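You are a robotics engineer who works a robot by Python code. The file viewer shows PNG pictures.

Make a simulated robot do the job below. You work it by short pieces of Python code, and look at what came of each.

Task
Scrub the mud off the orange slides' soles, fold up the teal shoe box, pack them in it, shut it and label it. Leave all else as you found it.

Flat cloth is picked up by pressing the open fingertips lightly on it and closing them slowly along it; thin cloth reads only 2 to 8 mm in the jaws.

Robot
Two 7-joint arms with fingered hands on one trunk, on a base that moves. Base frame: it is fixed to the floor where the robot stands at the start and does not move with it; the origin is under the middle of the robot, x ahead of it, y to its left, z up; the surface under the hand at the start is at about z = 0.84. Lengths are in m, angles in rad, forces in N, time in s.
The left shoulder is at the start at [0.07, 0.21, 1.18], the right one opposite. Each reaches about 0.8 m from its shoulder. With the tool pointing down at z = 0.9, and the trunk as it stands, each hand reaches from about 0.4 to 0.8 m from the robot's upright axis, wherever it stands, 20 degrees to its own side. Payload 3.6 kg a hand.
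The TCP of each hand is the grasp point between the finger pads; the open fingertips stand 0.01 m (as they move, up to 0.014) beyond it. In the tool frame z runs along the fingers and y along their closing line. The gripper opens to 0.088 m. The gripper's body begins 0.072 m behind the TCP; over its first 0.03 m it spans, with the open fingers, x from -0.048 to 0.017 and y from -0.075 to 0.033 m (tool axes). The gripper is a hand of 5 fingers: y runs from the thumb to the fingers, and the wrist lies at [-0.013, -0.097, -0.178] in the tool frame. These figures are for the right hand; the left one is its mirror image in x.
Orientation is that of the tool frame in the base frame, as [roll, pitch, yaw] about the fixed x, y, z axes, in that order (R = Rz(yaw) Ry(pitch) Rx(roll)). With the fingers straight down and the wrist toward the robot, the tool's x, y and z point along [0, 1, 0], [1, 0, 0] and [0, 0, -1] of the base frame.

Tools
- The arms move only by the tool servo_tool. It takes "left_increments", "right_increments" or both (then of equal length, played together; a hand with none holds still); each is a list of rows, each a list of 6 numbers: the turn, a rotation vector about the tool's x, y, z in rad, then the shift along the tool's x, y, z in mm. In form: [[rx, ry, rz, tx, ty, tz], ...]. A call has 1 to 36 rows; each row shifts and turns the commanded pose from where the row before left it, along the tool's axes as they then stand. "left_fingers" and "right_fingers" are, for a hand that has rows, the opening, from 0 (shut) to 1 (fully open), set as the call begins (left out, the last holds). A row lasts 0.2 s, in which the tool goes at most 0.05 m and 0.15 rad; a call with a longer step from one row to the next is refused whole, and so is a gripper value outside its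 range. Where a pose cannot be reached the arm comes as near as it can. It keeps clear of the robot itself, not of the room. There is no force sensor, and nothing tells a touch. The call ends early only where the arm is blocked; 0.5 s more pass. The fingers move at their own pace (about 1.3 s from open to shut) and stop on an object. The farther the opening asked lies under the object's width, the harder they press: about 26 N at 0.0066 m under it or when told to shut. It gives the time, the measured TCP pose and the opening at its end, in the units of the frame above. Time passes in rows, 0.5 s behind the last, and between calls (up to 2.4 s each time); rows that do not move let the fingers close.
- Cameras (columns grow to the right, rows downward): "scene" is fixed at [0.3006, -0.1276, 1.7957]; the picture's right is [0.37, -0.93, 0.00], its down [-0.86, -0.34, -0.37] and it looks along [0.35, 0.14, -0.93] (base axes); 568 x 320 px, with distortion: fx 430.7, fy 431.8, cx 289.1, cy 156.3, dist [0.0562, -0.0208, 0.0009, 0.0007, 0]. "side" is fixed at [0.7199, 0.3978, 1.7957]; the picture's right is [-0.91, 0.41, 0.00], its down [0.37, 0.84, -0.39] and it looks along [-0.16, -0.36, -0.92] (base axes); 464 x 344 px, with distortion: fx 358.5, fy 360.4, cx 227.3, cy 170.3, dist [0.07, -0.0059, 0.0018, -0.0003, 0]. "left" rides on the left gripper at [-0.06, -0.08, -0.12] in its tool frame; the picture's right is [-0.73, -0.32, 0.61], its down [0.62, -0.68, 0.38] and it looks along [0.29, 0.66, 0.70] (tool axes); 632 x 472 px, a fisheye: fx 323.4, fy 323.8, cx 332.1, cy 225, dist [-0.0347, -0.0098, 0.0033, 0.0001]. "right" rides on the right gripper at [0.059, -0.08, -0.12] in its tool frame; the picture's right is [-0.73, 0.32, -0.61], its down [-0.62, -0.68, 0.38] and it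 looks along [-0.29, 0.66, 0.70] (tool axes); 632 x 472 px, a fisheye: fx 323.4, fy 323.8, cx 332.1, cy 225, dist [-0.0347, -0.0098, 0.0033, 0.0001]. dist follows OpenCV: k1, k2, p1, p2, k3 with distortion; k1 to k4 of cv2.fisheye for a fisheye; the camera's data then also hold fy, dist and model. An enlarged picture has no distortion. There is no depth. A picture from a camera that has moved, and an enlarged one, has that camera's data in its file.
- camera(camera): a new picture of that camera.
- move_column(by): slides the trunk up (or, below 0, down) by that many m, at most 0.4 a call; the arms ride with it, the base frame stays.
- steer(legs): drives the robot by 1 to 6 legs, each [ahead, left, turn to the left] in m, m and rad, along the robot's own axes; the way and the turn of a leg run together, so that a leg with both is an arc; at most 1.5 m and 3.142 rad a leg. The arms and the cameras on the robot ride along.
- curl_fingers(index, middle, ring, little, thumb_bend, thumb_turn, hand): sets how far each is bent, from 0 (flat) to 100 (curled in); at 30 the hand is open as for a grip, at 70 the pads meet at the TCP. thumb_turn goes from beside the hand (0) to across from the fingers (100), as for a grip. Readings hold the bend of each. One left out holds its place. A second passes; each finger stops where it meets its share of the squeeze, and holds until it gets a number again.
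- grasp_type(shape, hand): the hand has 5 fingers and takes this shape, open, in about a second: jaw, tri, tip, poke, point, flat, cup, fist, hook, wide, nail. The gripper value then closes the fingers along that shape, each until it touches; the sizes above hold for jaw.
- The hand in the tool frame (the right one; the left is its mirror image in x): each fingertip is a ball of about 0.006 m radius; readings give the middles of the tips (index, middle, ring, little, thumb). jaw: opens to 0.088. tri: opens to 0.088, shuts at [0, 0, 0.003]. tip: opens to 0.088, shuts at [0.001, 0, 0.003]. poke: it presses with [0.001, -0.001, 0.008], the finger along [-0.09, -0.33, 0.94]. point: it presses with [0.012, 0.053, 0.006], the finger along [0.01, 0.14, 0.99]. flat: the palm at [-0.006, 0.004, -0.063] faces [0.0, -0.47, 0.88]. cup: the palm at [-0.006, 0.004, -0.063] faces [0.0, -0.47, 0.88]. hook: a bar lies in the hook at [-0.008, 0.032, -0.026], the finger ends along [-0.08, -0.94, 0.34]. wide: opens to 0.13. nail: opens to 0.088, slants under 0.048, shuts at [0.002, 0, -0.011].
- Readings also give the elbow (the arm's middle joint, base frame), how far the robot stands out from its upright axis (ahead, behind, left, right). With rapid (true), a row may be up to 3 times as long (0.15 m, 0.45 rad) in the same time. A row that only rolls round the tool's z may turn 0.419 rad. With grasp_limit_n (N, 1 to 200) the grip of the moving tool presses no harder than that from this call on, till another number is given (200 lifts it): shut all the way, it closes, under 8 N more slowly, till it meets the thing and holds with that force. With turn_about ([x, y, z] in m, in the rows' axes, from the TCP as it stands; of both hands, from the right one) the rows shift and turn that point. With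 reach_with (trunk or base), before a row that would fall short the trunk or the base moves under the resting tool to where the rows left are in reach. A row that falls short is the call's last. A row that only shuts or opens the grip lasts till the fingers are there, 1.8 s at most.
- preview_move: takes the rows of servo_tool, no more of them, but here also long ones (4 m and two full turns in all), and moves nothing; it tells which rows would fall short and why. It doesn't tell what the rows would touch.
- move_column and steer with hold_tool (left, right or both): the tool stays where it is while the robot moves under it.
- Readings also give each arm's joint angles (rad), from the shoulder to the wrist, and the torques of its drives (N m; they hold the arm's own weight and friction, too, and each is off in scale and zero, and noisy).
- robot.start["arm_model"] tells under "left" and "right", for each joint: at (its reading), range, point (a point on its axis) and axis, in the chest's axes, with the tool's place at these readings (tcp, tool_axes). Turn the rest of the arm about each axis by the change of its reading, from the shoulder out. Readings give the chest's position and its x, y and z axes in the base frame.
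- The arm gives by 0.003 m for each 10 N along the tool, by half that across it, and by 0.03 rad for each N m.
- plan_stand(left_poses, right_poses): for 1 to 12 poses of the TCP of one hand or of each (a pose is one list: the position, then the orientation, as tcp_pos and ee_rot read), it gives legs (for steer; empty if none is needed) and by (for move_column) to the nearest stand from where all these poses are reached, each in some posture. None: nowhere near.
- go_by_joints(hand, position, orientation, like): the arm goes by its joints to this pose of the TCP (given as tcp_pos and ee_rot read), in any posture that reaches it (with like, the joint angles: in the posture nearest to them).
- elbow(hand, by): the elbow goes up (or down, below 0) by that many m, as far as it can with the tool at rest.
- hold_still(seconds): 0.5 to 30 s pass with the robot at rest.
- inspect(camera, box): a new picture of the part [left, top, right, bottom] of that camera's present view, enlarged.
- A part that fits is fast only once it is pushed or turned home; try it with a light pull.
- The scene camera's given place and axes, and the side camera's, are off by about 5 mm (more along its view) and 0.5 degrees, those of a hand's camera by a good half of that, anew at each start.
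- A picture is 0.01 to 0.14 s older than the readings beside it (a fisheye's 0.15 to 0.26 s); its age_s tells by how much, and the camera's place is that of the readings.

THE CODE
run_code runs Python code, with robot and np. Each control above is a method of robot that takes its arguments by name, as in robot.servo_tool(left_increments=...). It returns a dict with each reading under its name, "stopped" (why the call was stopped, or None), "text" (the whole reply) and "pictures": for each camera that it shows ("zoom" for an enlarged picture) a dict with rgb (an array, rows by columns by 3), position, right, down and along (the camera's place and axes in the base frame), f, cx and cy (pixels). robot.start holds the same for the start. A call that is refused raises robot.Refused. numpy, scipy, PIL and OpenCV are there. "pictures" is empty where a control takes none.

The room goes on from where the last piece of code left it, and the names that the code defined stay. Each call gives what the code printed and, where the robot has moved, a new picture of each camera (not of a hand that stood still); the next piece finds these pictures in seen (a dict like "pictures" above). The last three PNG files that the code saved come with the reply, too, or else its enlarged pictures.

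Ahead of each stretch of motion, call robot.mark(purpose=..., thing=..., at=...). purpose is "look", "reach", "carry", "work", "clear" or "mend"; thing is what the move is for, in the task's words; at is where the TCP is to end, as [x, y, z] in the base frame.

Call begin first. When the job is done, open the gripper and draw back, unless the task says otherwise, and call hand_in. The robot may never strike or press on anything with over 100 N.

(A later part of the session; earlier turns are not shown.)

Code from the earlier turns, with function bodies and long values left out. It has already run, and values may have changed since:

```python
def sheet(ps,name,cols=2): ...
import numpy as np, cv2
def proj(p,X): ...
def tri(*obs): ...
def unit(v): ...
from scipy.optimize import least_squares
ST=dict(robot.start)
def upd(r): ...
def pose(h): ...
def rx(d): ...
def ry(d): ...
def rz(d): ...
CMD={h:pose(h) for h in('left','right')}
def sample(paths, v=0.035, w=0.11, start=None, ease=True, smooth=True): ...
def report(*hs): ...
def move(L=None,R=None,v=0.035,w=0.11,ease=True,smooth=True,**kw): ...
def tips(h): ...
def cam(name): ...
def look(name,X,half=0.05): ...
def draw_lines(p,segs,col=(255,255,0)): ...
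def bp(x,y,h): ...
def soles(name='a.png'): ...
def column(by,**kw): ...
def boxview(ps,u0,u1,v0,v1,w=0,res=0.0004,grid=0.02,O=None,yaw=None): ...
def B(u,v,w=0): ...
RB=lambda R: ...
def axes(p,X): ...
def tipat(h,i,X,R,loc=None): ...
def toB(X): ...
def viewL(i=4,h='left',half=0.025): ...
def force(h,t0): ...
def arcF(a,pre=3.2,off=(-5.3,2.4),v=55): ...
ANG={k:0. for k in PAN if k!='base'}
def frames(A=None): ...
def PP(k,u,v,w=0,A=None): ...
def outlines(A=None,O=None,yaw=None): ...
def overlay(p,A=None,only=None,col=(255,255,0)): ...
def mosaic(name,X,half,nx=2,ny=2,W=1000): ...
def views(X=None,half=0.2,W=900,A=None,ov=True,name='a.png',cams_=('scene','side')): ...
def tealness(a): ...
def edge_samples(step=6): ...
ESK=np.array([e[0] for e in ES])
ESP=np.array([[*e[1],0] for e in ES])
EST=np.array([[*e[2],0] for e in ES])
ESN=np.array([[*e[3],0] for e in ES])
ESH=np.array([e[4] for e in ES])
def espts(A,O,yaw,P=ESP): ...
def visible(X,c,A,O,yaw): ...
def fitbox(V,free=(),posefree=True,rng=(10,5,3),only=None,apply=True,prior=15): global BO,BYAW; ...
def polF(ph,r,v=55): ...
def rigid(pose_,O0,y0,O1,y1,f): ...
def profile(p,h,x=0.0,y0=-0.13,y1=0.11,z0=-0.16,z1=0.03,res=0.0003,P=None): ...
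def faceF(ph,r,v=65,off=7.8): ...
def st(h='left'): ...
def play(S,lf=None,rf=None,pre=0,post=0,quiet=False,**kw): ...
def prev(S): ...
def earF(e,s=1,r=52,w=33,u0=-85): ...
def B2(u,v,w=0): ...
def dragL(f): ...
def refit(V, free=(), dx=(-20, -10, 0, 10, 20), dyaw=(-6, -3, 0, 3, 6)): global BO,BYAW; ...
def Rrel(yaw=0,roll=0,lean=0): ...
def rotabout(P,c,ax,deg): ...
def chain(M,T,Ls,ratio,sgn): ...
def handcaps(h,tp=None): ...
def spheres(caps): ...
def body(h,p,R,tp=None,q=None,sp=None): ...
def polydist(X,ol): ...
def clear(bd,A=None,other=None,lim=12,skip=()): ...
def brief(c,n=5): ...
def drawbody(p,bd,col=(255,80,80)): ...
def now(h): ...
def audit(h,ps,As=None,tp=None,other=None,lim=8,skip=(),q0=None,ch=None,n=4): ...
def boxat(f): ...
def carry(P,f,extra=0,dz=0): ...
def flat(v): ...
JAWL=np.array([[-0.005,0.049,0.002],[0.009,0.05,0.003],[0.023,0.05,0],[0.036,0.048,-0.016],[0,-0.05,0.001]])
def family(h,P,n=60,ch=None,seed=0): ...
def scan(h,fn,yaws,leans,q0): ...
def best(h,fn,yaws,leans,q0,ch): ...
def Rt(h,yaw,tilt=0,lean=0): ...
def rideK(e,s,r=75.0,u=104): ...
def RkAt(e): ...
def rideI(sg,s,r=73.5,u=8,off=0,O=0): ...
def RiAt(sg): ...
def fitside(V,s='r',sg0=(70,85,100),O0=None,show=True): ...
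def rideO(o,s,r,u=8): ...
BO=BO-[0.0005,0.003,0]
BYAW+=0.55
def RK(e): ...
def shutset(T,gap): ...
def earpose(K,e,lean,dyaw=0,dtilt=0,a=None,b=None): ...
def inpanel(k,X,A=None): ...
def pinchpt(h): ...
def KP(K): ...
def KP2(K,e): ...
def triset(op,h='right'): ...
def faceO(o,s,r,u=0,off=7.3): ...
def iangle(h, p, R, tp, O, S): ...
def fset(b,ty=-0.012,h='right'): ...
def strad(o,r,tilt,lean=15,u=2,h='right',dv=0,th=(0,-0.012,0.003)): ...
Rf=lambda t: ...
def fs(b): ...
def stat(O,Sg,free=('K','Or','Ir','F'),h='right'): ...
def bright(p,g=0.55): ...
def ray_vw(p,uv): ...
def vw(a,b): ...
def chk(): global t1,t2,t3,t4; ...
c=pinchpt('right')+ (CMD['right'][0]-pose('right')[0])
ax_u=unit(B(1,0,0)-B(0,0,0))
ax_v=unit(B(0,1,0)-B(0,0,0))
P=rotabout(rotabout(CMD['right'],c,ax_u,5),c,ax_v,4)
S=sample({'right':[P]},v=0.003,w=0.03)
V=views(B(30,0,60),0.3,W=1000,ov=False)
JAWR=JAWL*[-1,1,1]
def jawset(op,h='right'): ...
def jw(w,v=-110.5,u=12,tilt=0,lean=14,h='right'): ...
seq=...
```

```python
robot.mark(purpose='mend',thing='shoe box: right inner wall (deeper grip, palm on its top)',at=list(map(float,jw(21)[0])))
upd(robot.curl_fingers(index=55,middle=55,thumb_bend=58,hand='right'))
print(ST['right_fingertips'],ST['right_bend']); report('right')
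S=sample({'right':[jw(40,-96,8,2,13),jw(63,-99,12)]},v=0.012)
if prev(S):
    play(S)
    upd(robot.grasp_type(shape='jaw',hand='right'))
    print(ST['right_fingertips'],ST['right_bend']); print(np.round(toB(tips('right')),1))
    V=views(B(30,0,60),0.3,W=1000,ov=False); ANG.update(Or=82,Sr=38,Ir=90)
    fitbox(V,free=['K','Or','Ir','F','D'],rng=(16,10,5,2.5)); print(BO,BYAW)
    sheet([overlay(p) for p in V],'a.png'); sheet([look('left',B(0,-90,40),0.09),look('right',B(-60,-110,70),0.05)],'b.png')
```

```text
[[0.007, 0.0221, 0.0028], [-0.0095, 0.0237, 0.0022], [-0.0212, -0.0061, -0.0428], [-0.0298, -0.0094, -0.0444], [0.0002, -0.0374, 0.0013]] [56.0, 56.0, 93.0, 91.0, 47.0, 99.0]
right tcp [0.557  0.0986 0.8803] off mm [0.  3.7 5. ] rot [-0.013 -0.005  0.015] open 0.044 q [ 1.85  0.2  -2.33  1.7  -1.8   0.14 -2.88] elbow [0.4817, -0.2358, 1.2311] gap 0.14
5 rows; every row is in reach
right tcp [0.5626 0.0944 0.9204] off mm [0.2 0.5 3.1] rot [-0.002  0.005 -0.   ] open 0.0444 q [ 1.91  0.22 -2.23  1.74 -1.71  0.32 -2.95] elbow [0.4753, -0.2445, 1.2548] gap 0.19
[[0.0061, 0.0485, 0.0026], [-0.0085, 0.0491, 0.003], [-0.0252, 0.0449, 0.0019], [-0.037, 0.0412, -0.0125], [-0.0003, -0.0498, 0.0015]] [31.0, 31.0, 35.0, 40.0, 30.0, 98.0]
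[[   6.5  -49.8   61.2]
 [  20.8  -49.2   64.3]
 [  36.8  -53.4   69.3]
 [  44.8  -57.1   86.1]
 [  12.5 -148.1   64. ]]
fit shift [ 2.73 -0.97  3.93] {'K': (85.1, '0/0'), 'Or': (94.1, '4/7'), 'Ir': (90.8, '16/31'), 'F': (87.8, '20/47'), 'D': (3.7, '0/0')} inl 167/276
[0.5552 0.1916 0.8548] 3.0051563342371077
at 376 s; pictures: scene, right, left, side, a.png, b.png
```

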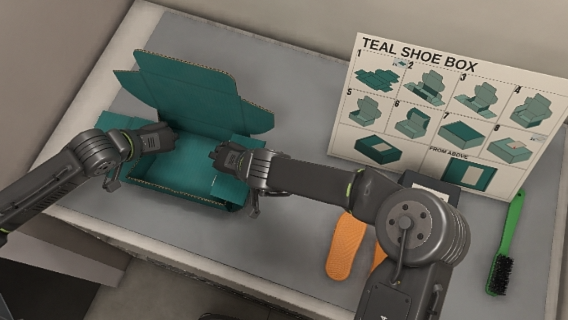

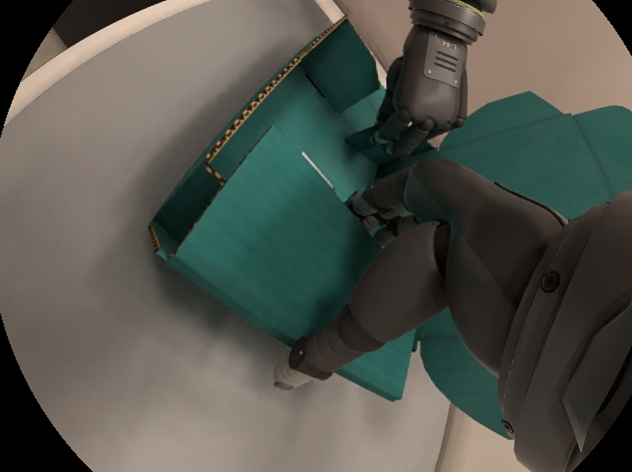

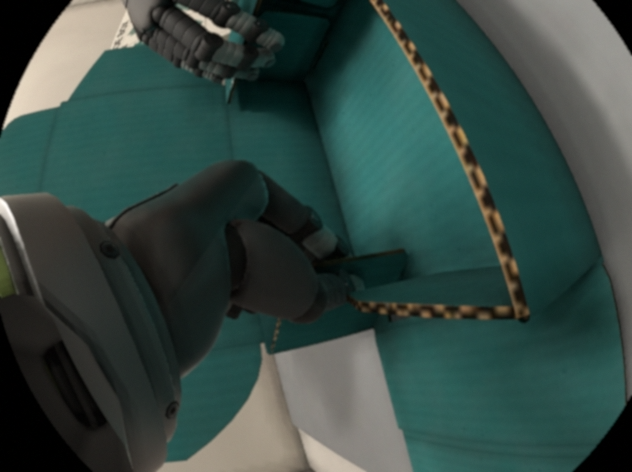

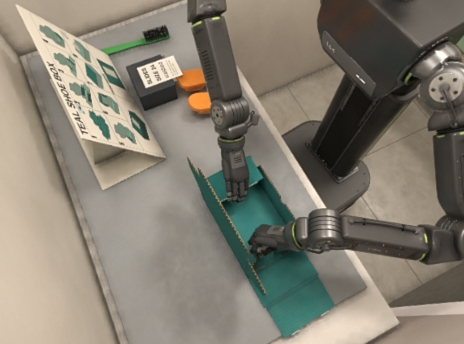

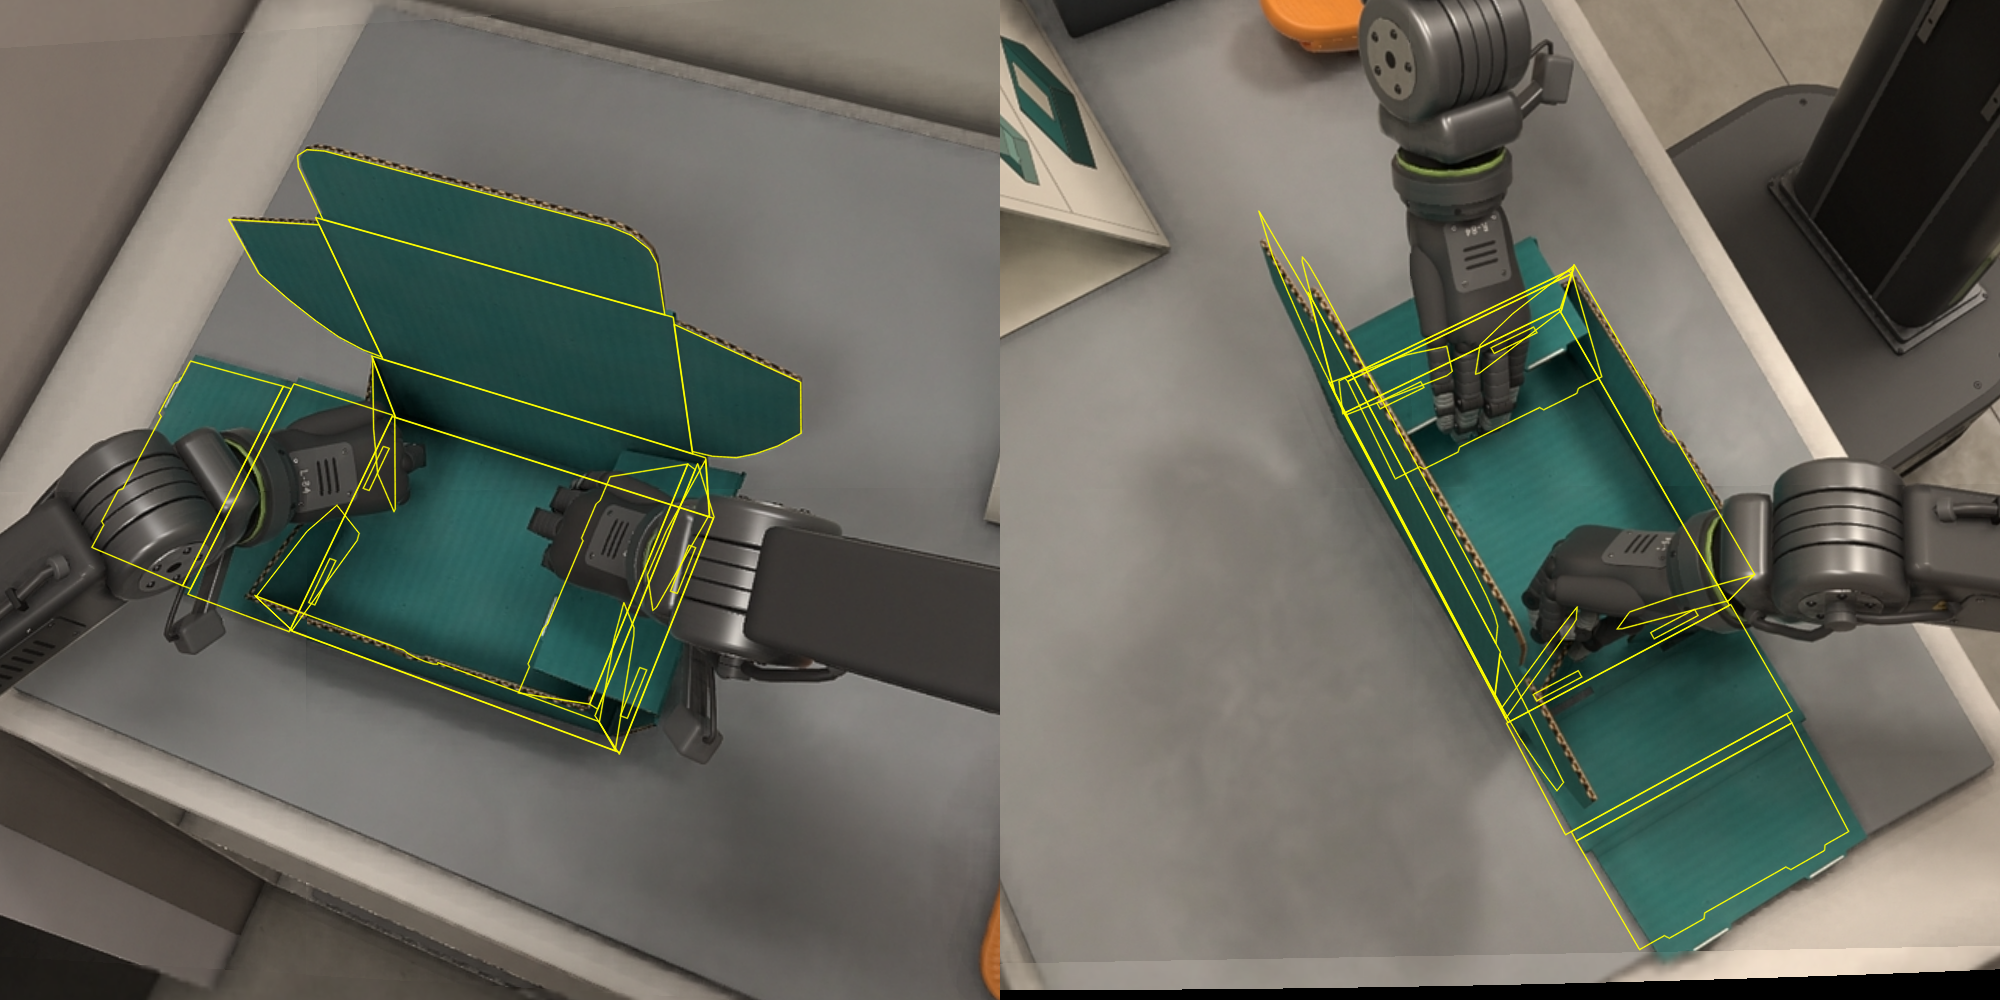

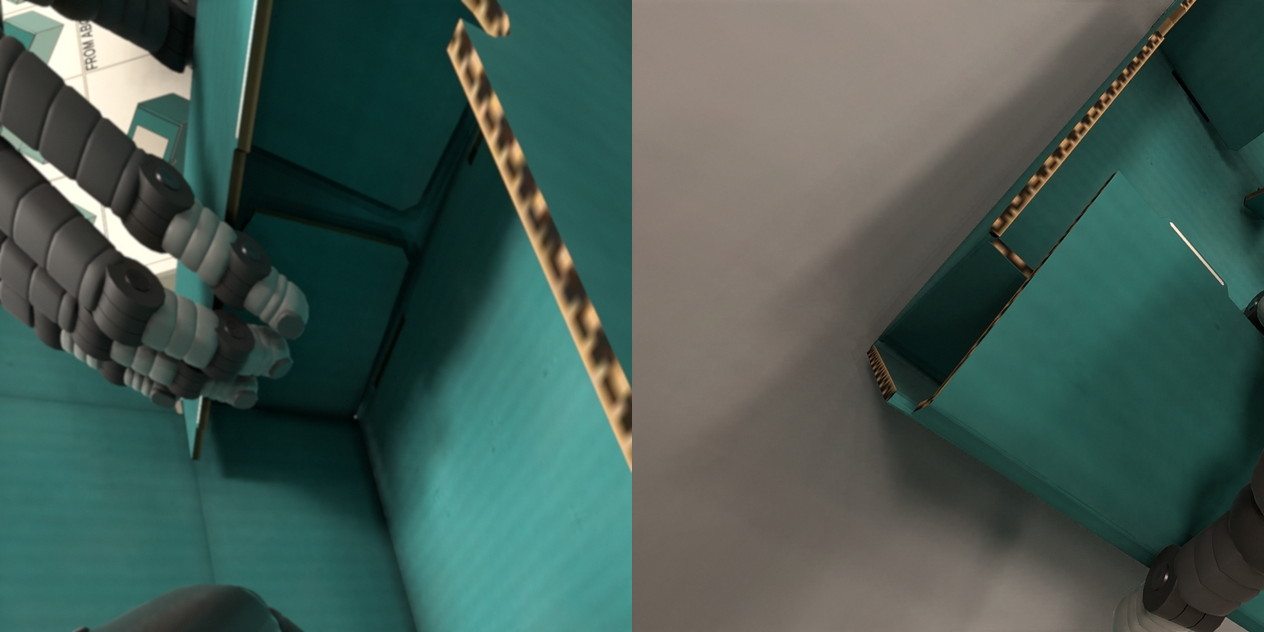

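```python
_rz0=rz
def fit6(V,free=(),rng=(12,8,5,2.5),v6=None,prior=15):
    free=list(free); v=np.r_[np.zeros(6) if v6 is None else v6,[ANG[k] for k in free]].astype(float); v0=v.copy()
    def tf(v): return rz(BYAW+v[2])@rx(v[3])@ry(v[4]),BO+np.array([v[0],v[1],v[5]])/1000
    def pts(v,P=ESP):
        R,O=tf(v); return espts(dict(zip(free,v[6:])),np.zeros(3),0,P)@R.T+O
    TI=[cv2.GaussianBlur(tealness(p['rgb']),(0,0),0.8) for p in V]; LI=[cv2.GaussianBlur(p['rgb'][...,1].astype(np.float32),(0,0),0.8) for p in V]
    for r_ in rng:
        A=dict(zip(free,v[6:])); R,O=tf(v); X=pts(v); Xt=pts(v,ESP+EST); Xn=pts(v,ESP+ESN); M=[]
        for p,ti,li in zip(V,TI,LI):
            u=proj(p,X); t=proj(p,Xt)-u; t/=np.linalg.norm(t,axis=1)[:,None]+1e-9; nn=np.stack([t[:,1],-t[:,0]],1)
            sg=np.sum((proj(p,Xn)-u)*nn,1); nn*=np.sign(sg)[:,None]; sc=p['f']/np.maximum((X-p['position'])@p['along'],0.02)/1000
            h,w=ti.shape; ok=visible((X-O)@R,(p['position']-O)@R,A,np.zeros(3),0)&~ESH&(u[:,0]>8)&(u[:,0]<w-8)&(u[:,1]>8)&(u[:,1]<h-8)&(np.abs(sg)>0.15*sc)
            idx=np.nonzero(ok)[0]
            if not len(idx): continue
            ds=np.arange(-r_,r_+.01,0.2); G=u[idx,None,:]+nn[idx,None,:]*(ds[None,:,None]*sc[idx,None,None]); dl=nn[idx,None,:]*np.maximum(0.7*sc[idx,None,None],1.5)
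            sm=lambda im,G:cv2.remap(im,G[...,0].astype(np.float32),G[...,1].astype(np.float32),cv2.INTER_LINEAR)
            ai,ao=sm(ti,G-dl),sm(ti,G+dl); li_,lo_=sm(li,G-dl),sm(li,G+dl)
            g=((ai-ao).clip(0)+1.2*np.abs(li_-lo_)/(li_+lo_+10))*(ai>0.45)*(1-0.3*np.abs(ds)/r_)
            j=g.argmax(1); keep=g.max(1)>0.12
            M.append((p,idx[keep],G[np.arange(len(idx)),j][keep],nn[idx[keep]],sc[idx[keep]]))
        def rs_(v):
            X=pts(v); e=[np.sum((proj(p,X[i])-g)*n_,1)/s for p,i,g,n_,s in M]
            return np.concatenate(e+[(v[:6]-v0[:6])*0.05,(v[6:]-v0[6:])/prior])
        s=least_squares(rs_,v,loss='cauchy',f_scale=max(0.6,r_/6)); v=s.x
    e=np.abs(s.fun[:-len(v)]); ks=np.concatenate([ESK[i] for p,i,g,n_,s_ in M]); A=dict(zip(free,v[6:]))
    print('dx dy dyaw roll pitch dz',np.round(v[:6],2),{k:(round(float(a),1),'%d/%d'%((e[ks==k]<1).sum(),(ks==k).sum())) for k,a in A.items()},'inl %d/%d'%((e<1).sum(),len(e)))
    R,O=tf(v); segs=[]
    for k,P in outlines(A,np.zeros(3),0).items():
        P=P@R.T+O; segs+=[(P[i],P[(i+1)%len(P)]) for i in range(len(P))]
    return v,A,segs
ANG.update(Or=66,Sr=36,Ir=82,F=85,K=87,D=0)
BO=np.array([0.556,0.199,0.8548]); BYAW=3.0
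best=None
for roll in (0,-3,-6):
    out=fit6(V,free=['K','D','Or','Ir','F','Ol'],v6=[0,0,0,roll,0,-roll*2])
    if roll==-3: best=out
sheet([draw_lines(p,best[2],(255,255,0)) for p in V],'a.png')
report(); print(ST['right_joint torques'])
```

```text
dx dy dyaw roll pitch dz [-0.61  4.05  1.22  3.57  0.71 -9.74] {'K': (82.5, '0/0'), 'D': (6.7, '0/0'), 'Or': (66.7, '0/0'), 'Ir': (65.5, '27/40'), 'F': (85.5, '30/33'), 'Ol': (8.9, '28/34')} inl 229/336
dx dy dyaw roll pitch dz [ 2.72  3.88  1.9   2.51 -3.25 -2.98] {'K': (79.7, '0/0'), 'D': (7.8, '0/0'), 'Or': (64.1, '0/0'), 'Ir': (75.2, '24/43'), 'F': (86.8, '29/31'), 'Ol': (6.1, '20/42')} inl 211/327
dx dy dyaw roll pitch dz [ 2.79  3.9   1.9   1.83 -2.82 -3.57] {'K': (80.2, '0/0'), 'D': (7.7, '0/0'), 'Or': (63.5, '0/0'), 'Ir': (75.2, '25/42'), 'F': (86.4, '30/32'), 'Ol': (8.0, '15/43')} inl 197/310
left tcp [0.5787 0.2853 0.8963] off mm [0.7 0.  0.8] rot [ 0.001 -0.001  0.   ] open 0.0002 q [ 0.63  1.04 -0.76  1.94  0.99 -0.88 -0.68] elbow [0.1941, 0.4433, 1.039] gap 0.03
right tcp [0.5627 0.0941 0.9201] off mm [0.3 0.2 2.8] rot [-0.002  0.005 -0.   ] open 0.0873 q [ 1.91  0.22 -2.23  1.74 -1.71  0.32 -2.95] elbow [0.4753, -0.2445, 1.2548] gap 0.18
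[15.93, 0.13, 4.7, -1.55, -0.03, -0.83, 0.03]
at 376 s; pictures: a.png
```

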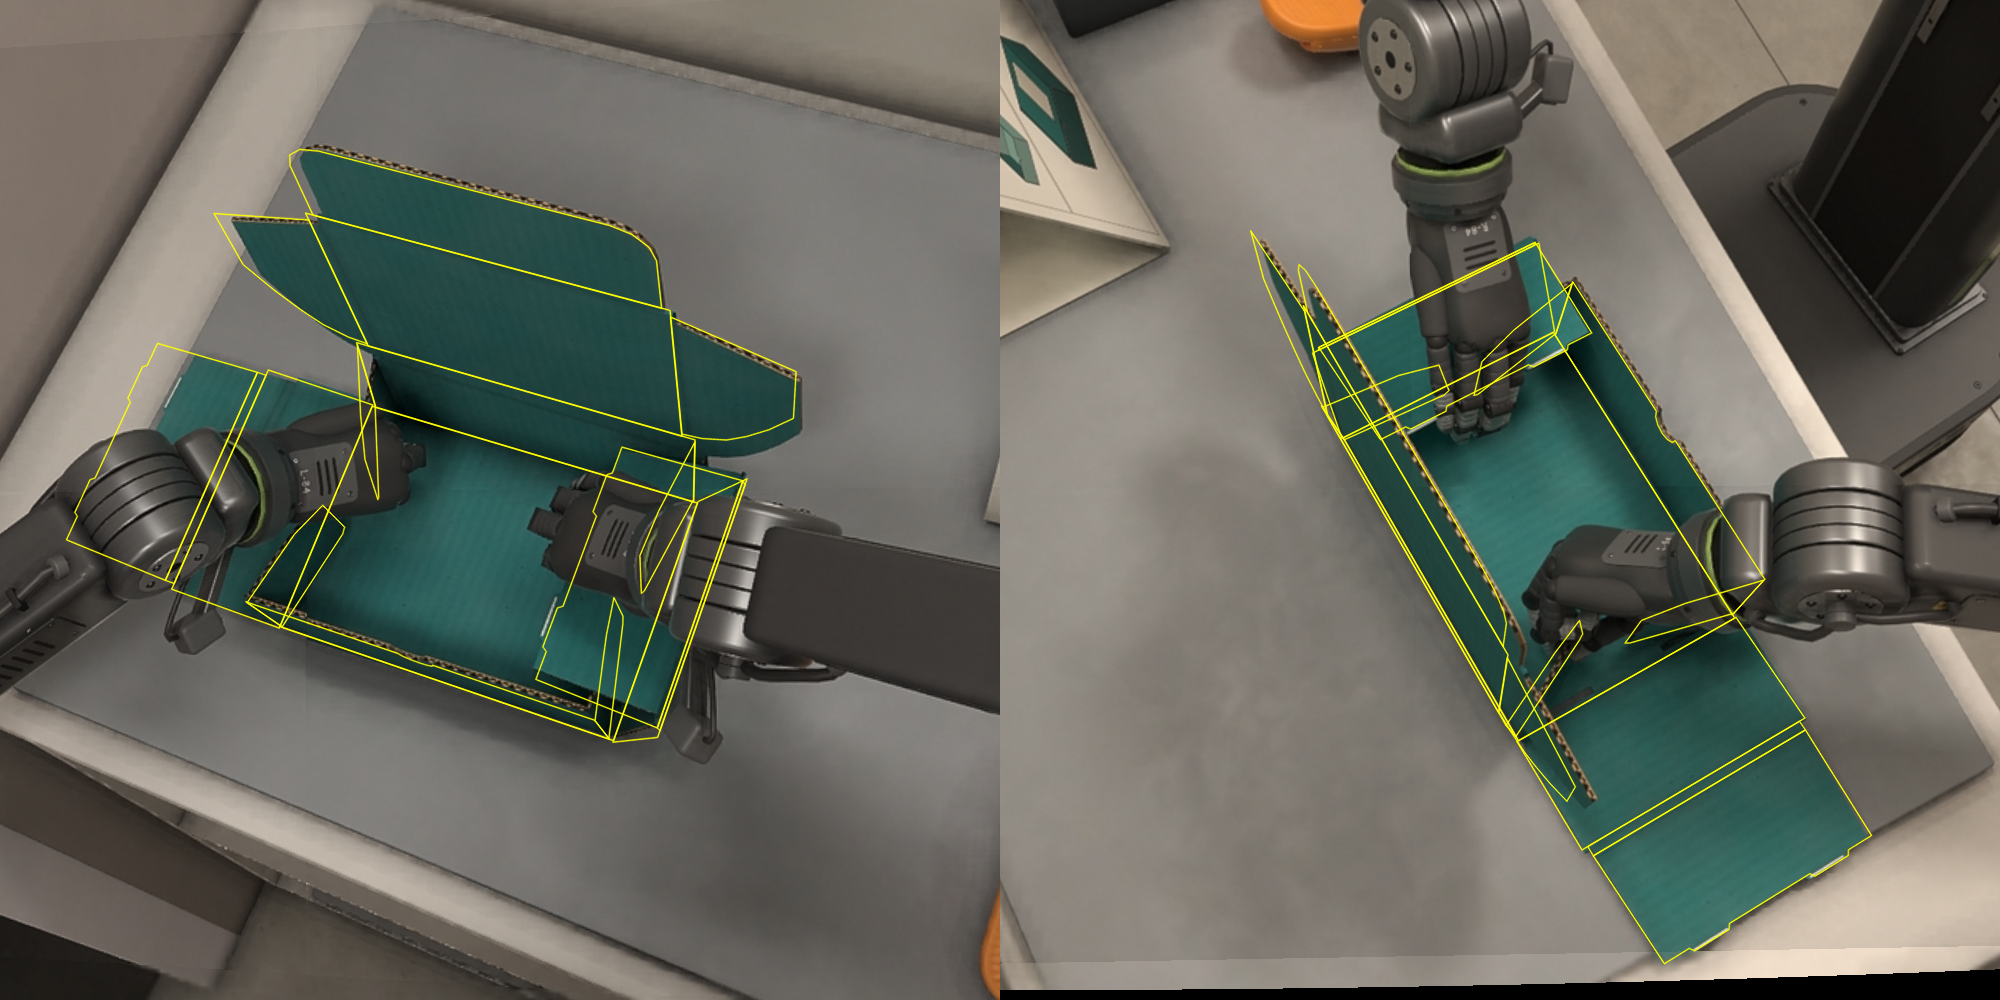

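```python
pts_={'dfl tip':((232,219),(595,799),('dfl',280,168.5)),'dfr tip':((801,380),(262,241),('dfr',280,-168.5)),'F r':((590,707),(575,281),('F',-153,-110.5)),'Il back':((193,354),(662,962),('Il',74,268.3)),'Ir free':((535,668),(586,333),('Ir',-73,-268.3)),'ridge':((657,712),(532,238),('Ir',-76,-195.3))}
for k,(a,b,m) in pts_.items():
    X=tri([V[0],V[1]],[a,b]) if True else None
    X=X[0] if isinstance(X,tuple) else X
    print(k,np.round(toB(X),1),'model',np.round(toB(PP(*m)),1))
```

```text
Traceback (most recent call last):
  File "code193", line 3, in <module>
    X=tri([V[0],V[1]],[a,b]) if True else None
      ~~~^^^^^^^^^^^^^^^^^^^
KeyError: 0
at 376 s; pictures: none, as the robot has not moved
```

```python
Xs=[];Ms=[]
for k,(a,b,m) in pts_.items():
    X,e=tri((V[0],a),(V[1],b))
    print(k,np.round(toB(X),1),e,'model',np.round(toB(PP(*m)),1))
for roll in (-4,-6):
    ANG.update(Or=66,Sr=36,Ir=80,F=85,K=87,D=0,Ol=0)
    out=fit6(V,free=['K','Or','Ir','F','Ol'],v6=[-2,-6,0,roll,0,-roll*2],rng=(8,5,2.5))
sheet([draw_lines(p,out[2],(255,255,0)) for p in V],'a.png')
```

```text
dfl tip [ 84.5 169.  194.7] [0.0094 0.0094] model [ 90.5 168.5 199.7]
dfr tip [  94.6 -170.4  181.9] [0.0037 0.0037] model [  90.5 -168.5  199.7]
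F r [ -77.9 -109.1   72. ] [0.0014 0.0014] model [ -85.4 -110.5   73.7]
Il back [ 71.3 267.3   1.8] [0.0092 0.0092] model [ 74.  268.3   0. ]
Ir free [-67.4 -73.5  76.2] [0.0002 0.0002] model [-73.  -69.8  70.5]
ridge [ -67.8 -145.6   73.7] [0.0009 0.0009] model [ -76.  -142.6   75.6]
dx dy dyaw roll pitch dz [ 2.86  4.    1.99  2.55 -2.97 -3.25] {'K': (85.9, '0/0'), 'Or': (64.9, '7/9'), 'Ir': (72.5, '25/40'), 'F': (86.4, '30/31'), 'Ol': (6.3, '20/42')} inl 220/313
dx dy dyaw roll pitch dz [ 1.02  2.85  1.46  2.85 -4.72 -0.49] {'K': (84.3, '0/0'), 'Or': (66.7, '1/6'), 'Ir': (66.6, '22/36'), 'F': (89.8, '26/27'), 'Ol': (3.6, '23/42')} inl 206/318
at 376 s; pictures: a.png
```

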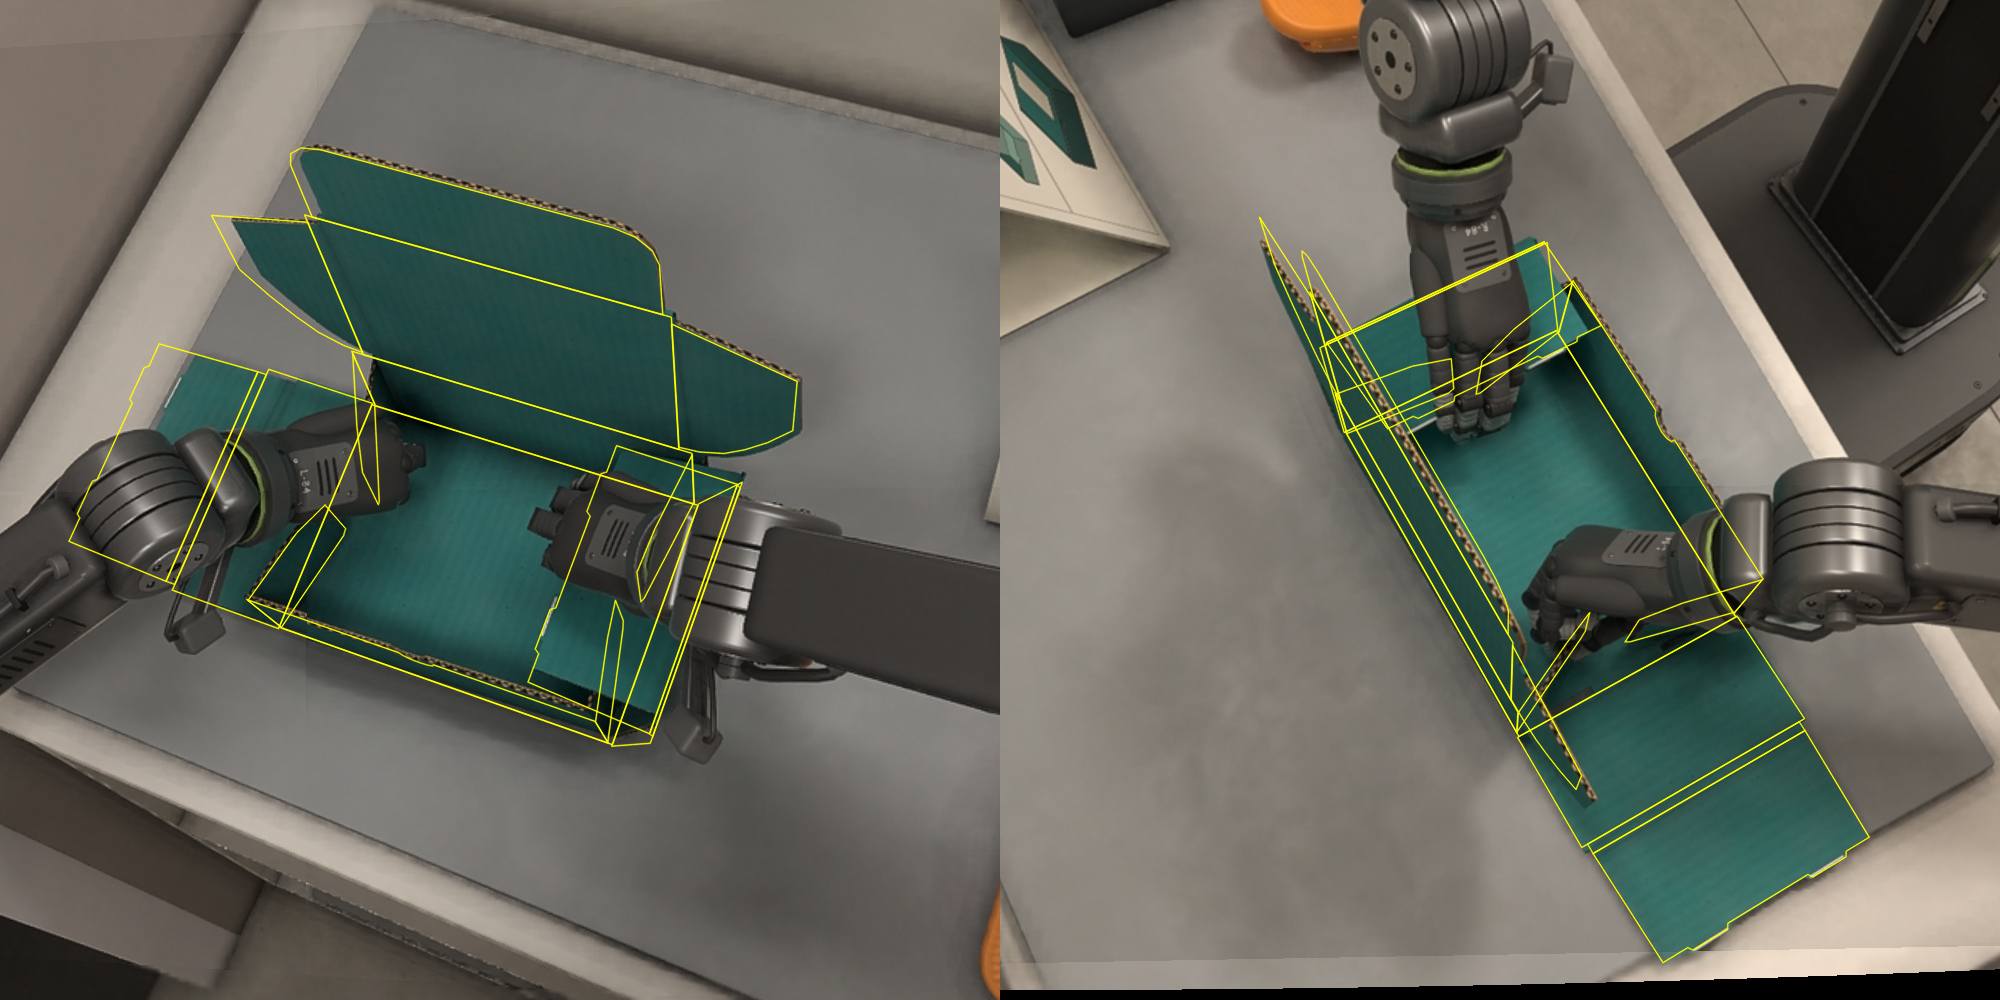

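```python
V=views(B(30,0,60),0.3,W=1000,ov=False)
ANG.update(Or=66,Sr=36,Ir=76,F=85,K=87,D=0,Ol=0)
refit(V,free=['K','Or','Ir','F'],dx=(-8,-4,0,4,8),dyaw=(-2,0,2,4))
out=fit6(V,free=['K','Or','Ir','F'],rng=(6,4,2.5))
sheet([overlay(p) for p in V],'a.png'); print(np.round(toB(tips('right')),1)); print(np.round(toB(tips('left')),1))
```

```text
fit shift [1.17 0.2  0.4 ] {'K': (88.8, '0/0'), 'Or': (61.6, '13/24'), 'Ir': (77.4, '47/54'), 'F': (86.5, '29/56')} inl 329/449
[0.5572 0.2032 0.8548] 5.4
dx dy dyaw roll pitch dz [ 0.59  0.1   0.18  0.07 -0.98 -1.91] {'K': (87.9, '0/0'), 'Or': (62.2, '12/24'), 'Ir': (74.3, '48/53'), 'F': (85.5, '53/67')} inl 376/463
[[  -4.7  -60.4   61.2]
 [   9.6  -61.3   64.3]
 [  25.   -67.2   69.3]
 [  32.6  -71.8   86.1]
 [  -9.6 -158.7   64. ]]
[[ 24.6  75.8  33.1]
 [ 37.9  77.6  42.8]
 [ 17.6  74.5  98.5]
 [ 22.1  76.4 108.1]
 [ 27.3  86.1  39.5]]
at 376 s; pictures: a.png
```

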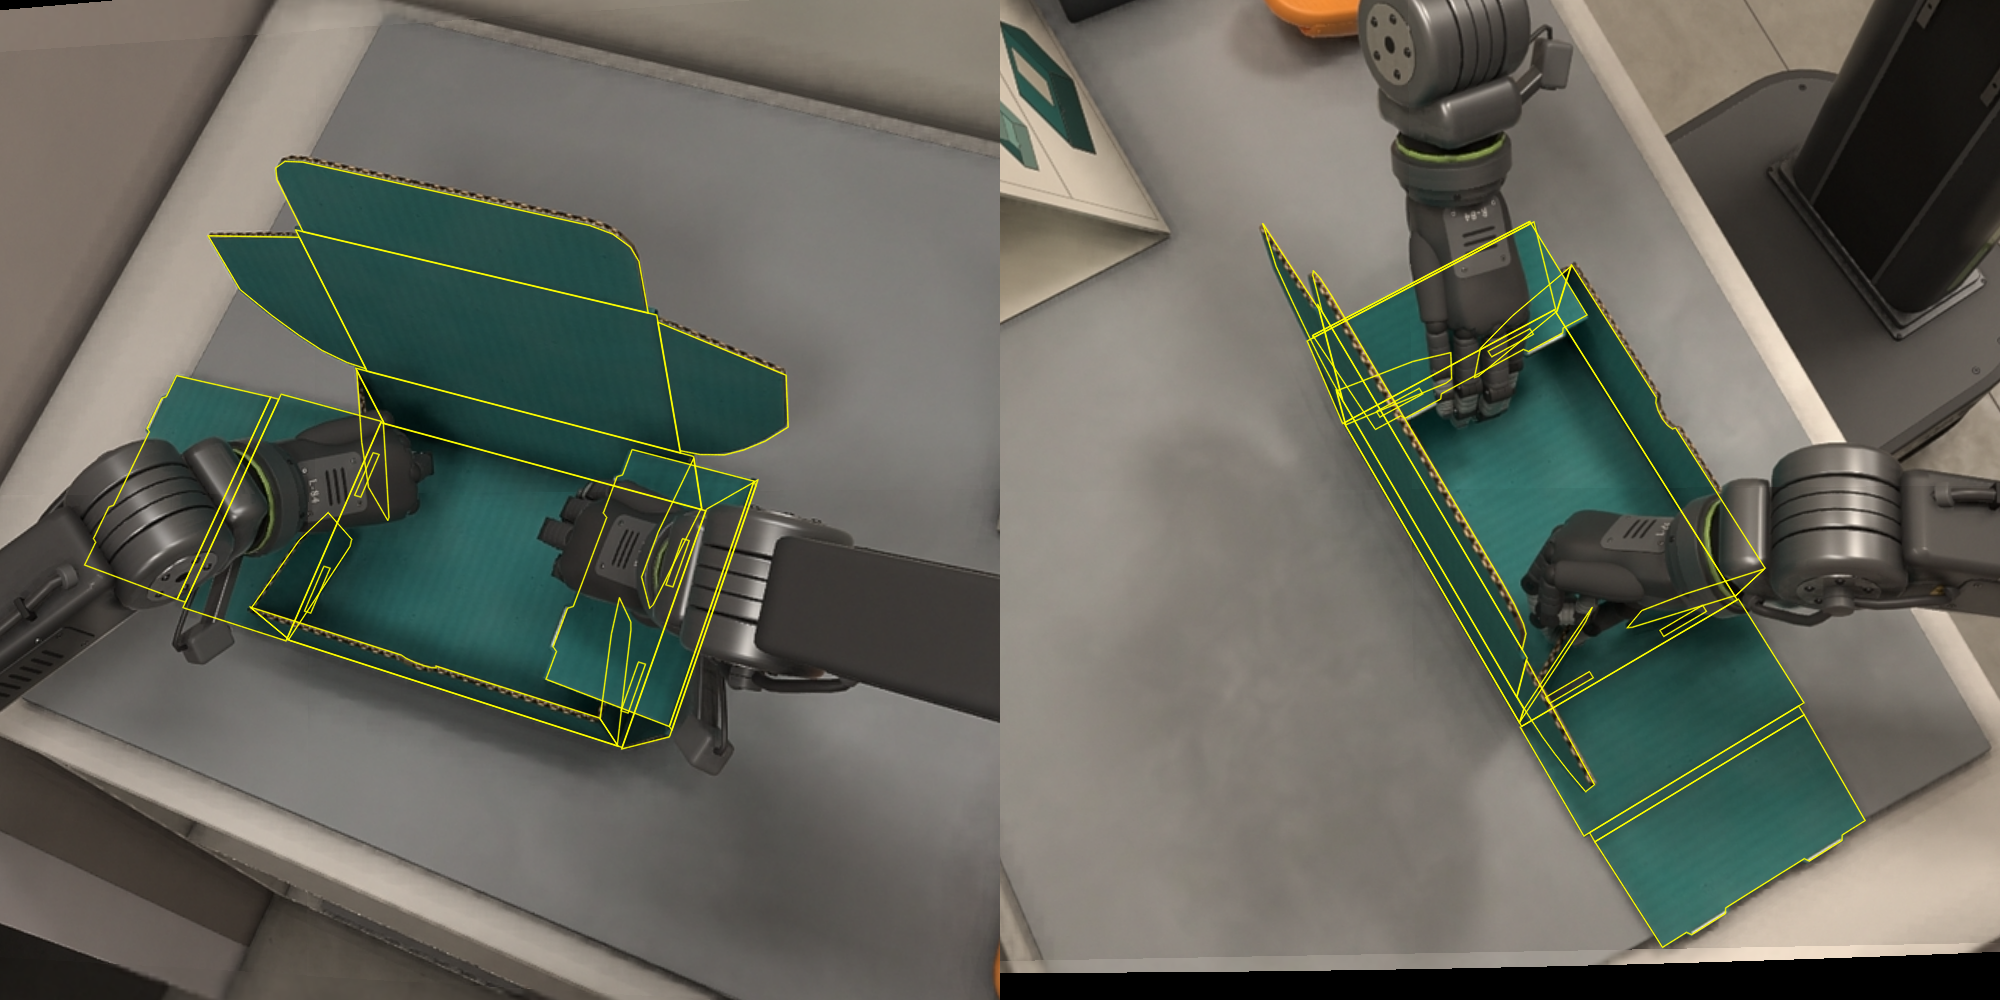

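```python
ANG.update(Or=62,Sr=36,Ir=76,kel=124)
def jth(X,tilt,op,lean=14,h='right'): return tipat(h,4,X,Rt(h,90 if h=='right' else -90,tilt,lean),jawset(op,h)[4])
P1=jth(B(0,-158,65),17,1.0); P2=jth(faceO(88,-1,60,6),13,0.6)
q=audit('right',[P1,(P1[0]*0.7+P2[0]*0.3,P1[1]),P2,jw(42,-109,8,4),jw(26,-110,10)],[{},{'Or':76},{'Or':88},{'Or':89,'Sr':45,'Ir':105},{'Or':90,'Sr':50,'Ir':116}],tp={0:jawset(1.),1:jawset(.6),3:jawset(.42)},other=now('left'),lim=10,n=9)
robot.mark(purpose='work',thing='shoe box: right side wall',at=list(map(float,P2[0])))
S=sample({'right':[P1]},v=0.01,w=0.08)
if prev(S):
    play(S)
    move(R=[P2],v=0.005,rf=0.6,grasp_limit_n=200)
    V=stat(87,38,free=('K','Or','Ir','F'))
```

```text
0 [  -1. -110.   82.] e0.000 m0.27 [-2.3 -0.1 -2.5] thumb3/Sr:-0.1 thumb3/Or:0.2 thumb3/Ir:1 thumb2/Sr:1.8 thumb2/Ir:1.8 thumb2/Or:7.5 index3/Ir:9.9
1 [   1. -105.   78.] e0.000 m0.28 [-2.4 -0.1 -2.4] thumb3/Or:-3.4 thumb3/Sr:-1.5 thumb2/Sr:2.9 index3/Ir:3.3 thumb2/Or:3.4 thumb3/Ir:4.9 thumb2/Ir:5.3 middle3/Ir:6.4
2 [  5. -91.  68.] e0.000 m0.22 [-2.3 -0.1 -2.4] thumb3/Or:-1.8 index3/Ir:0.8 thumb2/Or:3.3 middle3/Ir:3.6 thumb2/Sr:3.8 thumb3/Sr:5 ring3/Ir:8.9 thumb2/Ir:9.3
3 [   8. -108.   42.] e0.000 m0.07 [-2.5 -0.1 -2.1] index3/Ir:-6.9 middle3/Ir:-6.1 ring3/Ir:-3.3 little3/Ir:4.3 index2/Ir:5.8 middle2/Ir:8.1 index3/fer:9.4
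4 [  10. -109.   26.] e0.000 m0.02 [-2.7 -0.1 -1.9] index3/Ir:-0.7 middle3/Ir:0.1 ring3/Ir:1.7 palm/Ir:3 palm/Sr:3.8 thumb0/Or:5.3 thumb0/Sr:5.3 little3/Ir:6.1 index1/fer:8.7
5 rows; every row is in reach
right tcp [0.5683 0.0922 0.9382] off mm [ 1.9 -0.9  1.5] rot [-0.001  0.002 -0.   ] open 0.0861 q [ 1.98  0.28 -2.41  1.77 -1.76 -0.16 -2.94] elbow [0.4686, -0.2607, 1.2693] gap 0.17
right tcp [0.5723 0.1132 0.9244] off mm [1.8 0.1 1.6] rot [-0.004  0.002  0.002] open 0.052 q [ 1.96  0.18 -2.4   1.68 -2.01 -0.1  -2.65] elbow [0.4715, -0.2343, 1.2611] gap 0.17
[[0.0052, 0.0271, 0.0026], [-0.0088, 0.0297, 0.0031], [-0.0233, 0.0323, 0.0008], [-0.0366, 0.0344, -0.0099], [0.0001, -0.0344, 0.0015]] [50.0, 49.0, 46.0, 46.0, 43.0, 100.0]
[[   2.1  -63.8   71.9]
 [  15.8  -61.8   75.3]
 [  29.3  -60.5   81.4]
 [  39.7  -61.5   95.1]
 [   6.9 -124.2   60.5]]
I from tips 70.17518789650921
fit shift [-9.02  8.72 -0.48] {'K': (88.6, '0/0'), 'Or': (77.1, '9/12'), 'Ir': (76.9, '35/46'), 'F': (92.8, '11/16')} inl 216/347
[0.5481 0.2119 0.8548] 4.923202580049133
at 381 s; pictures: scene, right, side, a.png
```

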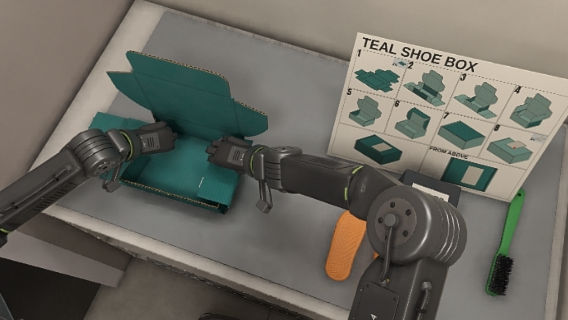

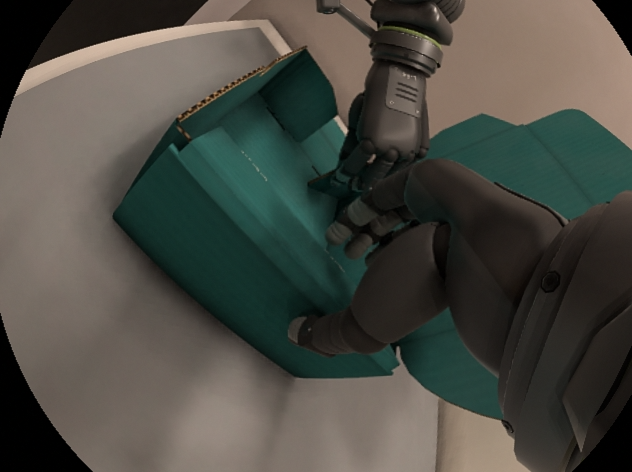

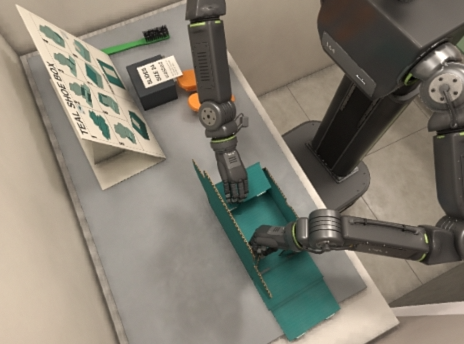

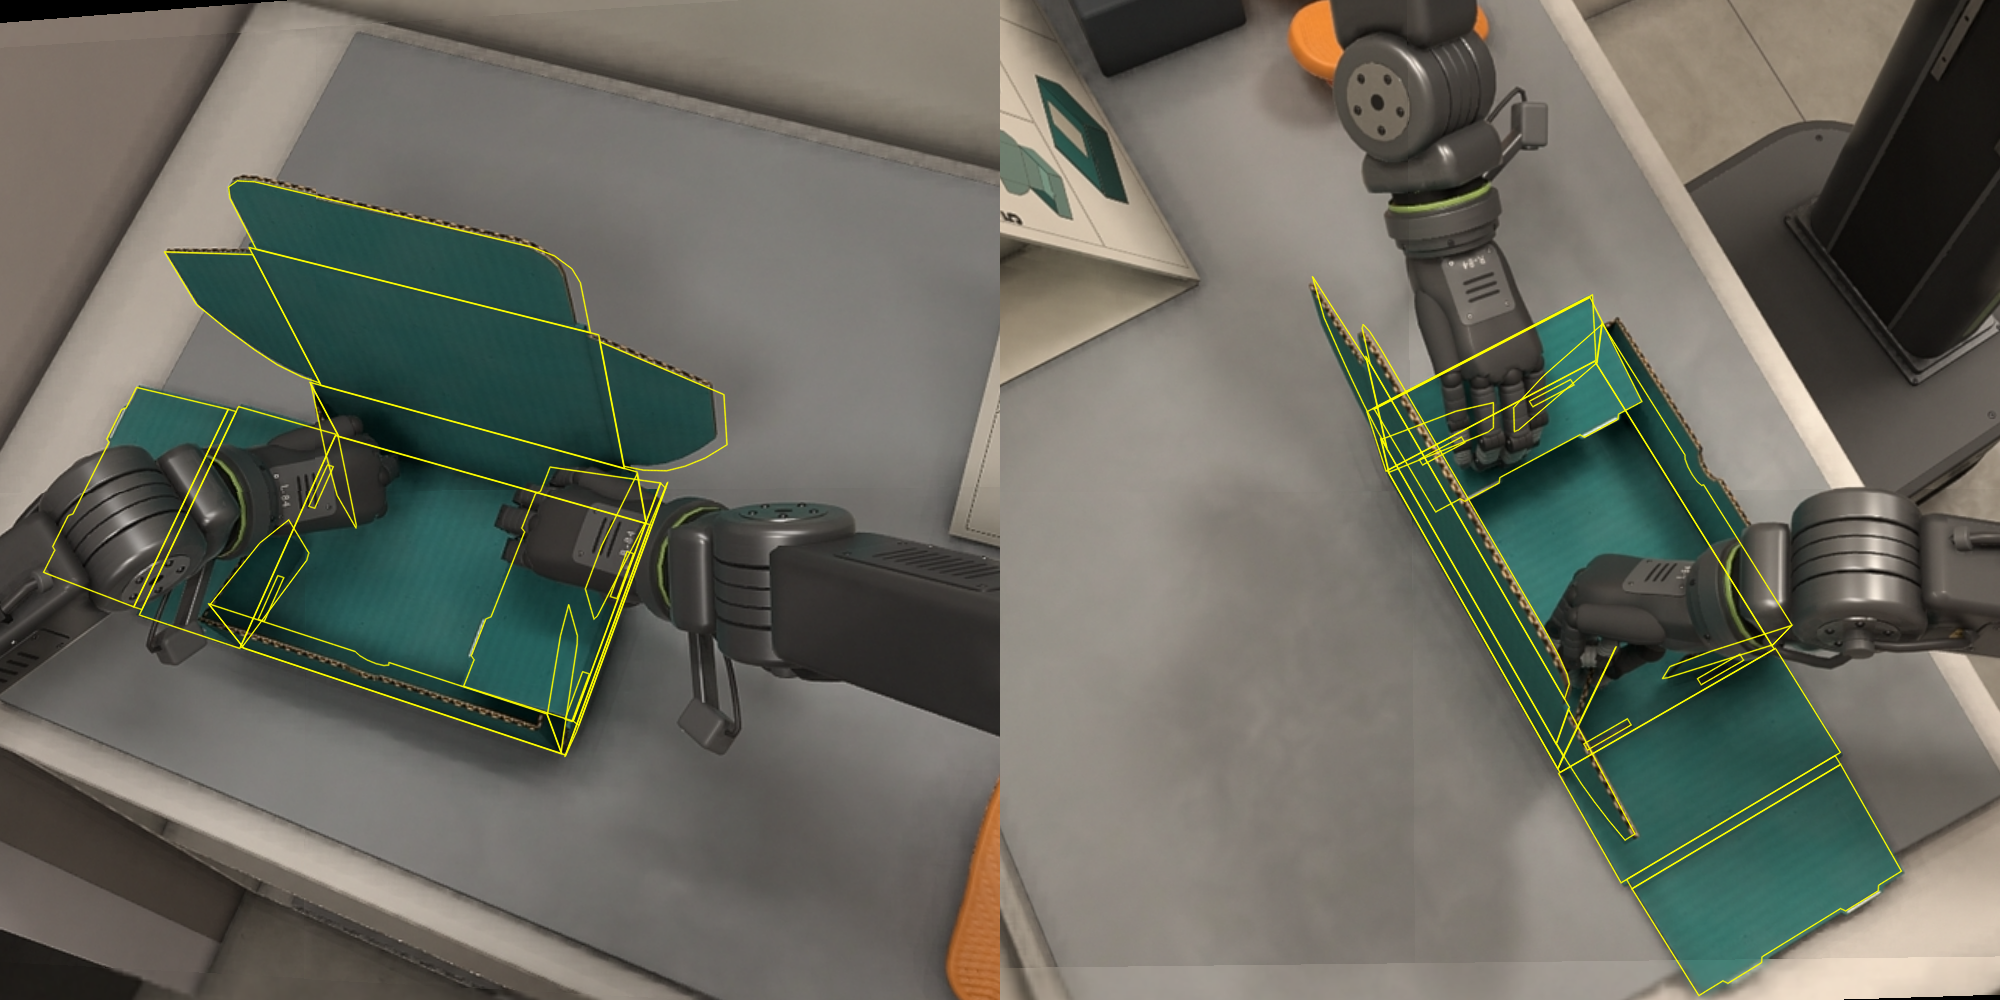

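```python
V=views(B(30,0,60),0.3,W=1000,ov=False); ANG.update(F=86,kel=135)
refit(V,free=['K','Or','Ir','F'],dx=(-8,-4,0,4,8),dyaw=(-2,0,2,4))
out=fit6(V,free=['K','Or','Ir','F'],rng=(6,4,2.5))
sheet([overlay(p) for p in V],'a.png'); print(np.round(toB(tips('right')),1)); print(np.round(toB(tips('left')),1)); report()
print(brief(clear(now('left'),None,now('right'),lim=25),12))
sheet([cam('left'),look('left',B(0,-90,50),0.1)],'b.png')
```

```text
fit shift [0.08 1.62 0.24] {'K': (88.6, '0/0'), 'Or': (74.8, '11/19'), 'Ir': (76.4, '41/57'), 'F': (86.1, '27/31')} inl 318/420
[0.5482 0.2135 0.8548] 5.16
dx dy dyaw roll pitch dz [ 0.24 -0.13  0.07 -0.06 -0.52 -0.18] {'K': (88.1, '0/0'), 'Or': (74.8, '11/17'), 'Ir': (75.6, '44/57'), 'F': (86.3, '27/32')} inl 336/424
[[  10.3  -74.9   71.9]
 [  24.   -72.9   75.3]
 [  37.6  -71.5   81.4]
 [  47.9  -72.4   95.1]
 [  15.4 -135.3   60.5]]
[[ 34.6  62.3  34.1]
 [ 43.3  69.4  44.8]
 [ 24.4  64.   99.3]
 [ 28.8  65.9 108.9]
 [ 33.1  73.5  40.6]]
left tcp [0.5778 0.2857 0.8971] off mm [-0.2  0.4  1.6] rot [-0.001 -0.001  0.005] open 0.0002 q [ 0.63  1.04 -0.76  1.95  0.98 -0.89 -0.67] elbow [0.1916, 0.4418, 1.0391] gap 0.03
right tcp [0.5723 0.1132 0.9244] off mm [1.8 0.1 1.6] rot [-0.004  0.002  0.002] open 0.052 q [ 1.96  0.18 -2.4   1.68 -2.01 -0.1  -2.65] elbow [0.4715, -0.2343, 1.2611] gap 0.17
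index3/kel:-4.7 middle3/kel:-3.7 thumb3/kel:-1.3 index2/kel:3.3 middle2/kel:6.4 thumb2/kel:9.7 ring2/kel:11.3 ring1/kel:13.8 ring3/kel:14 index1/kel:14 middle1/kel:15.5 thumb1/fel:16.5
at 381 s; pictures: a.png, b.png
```

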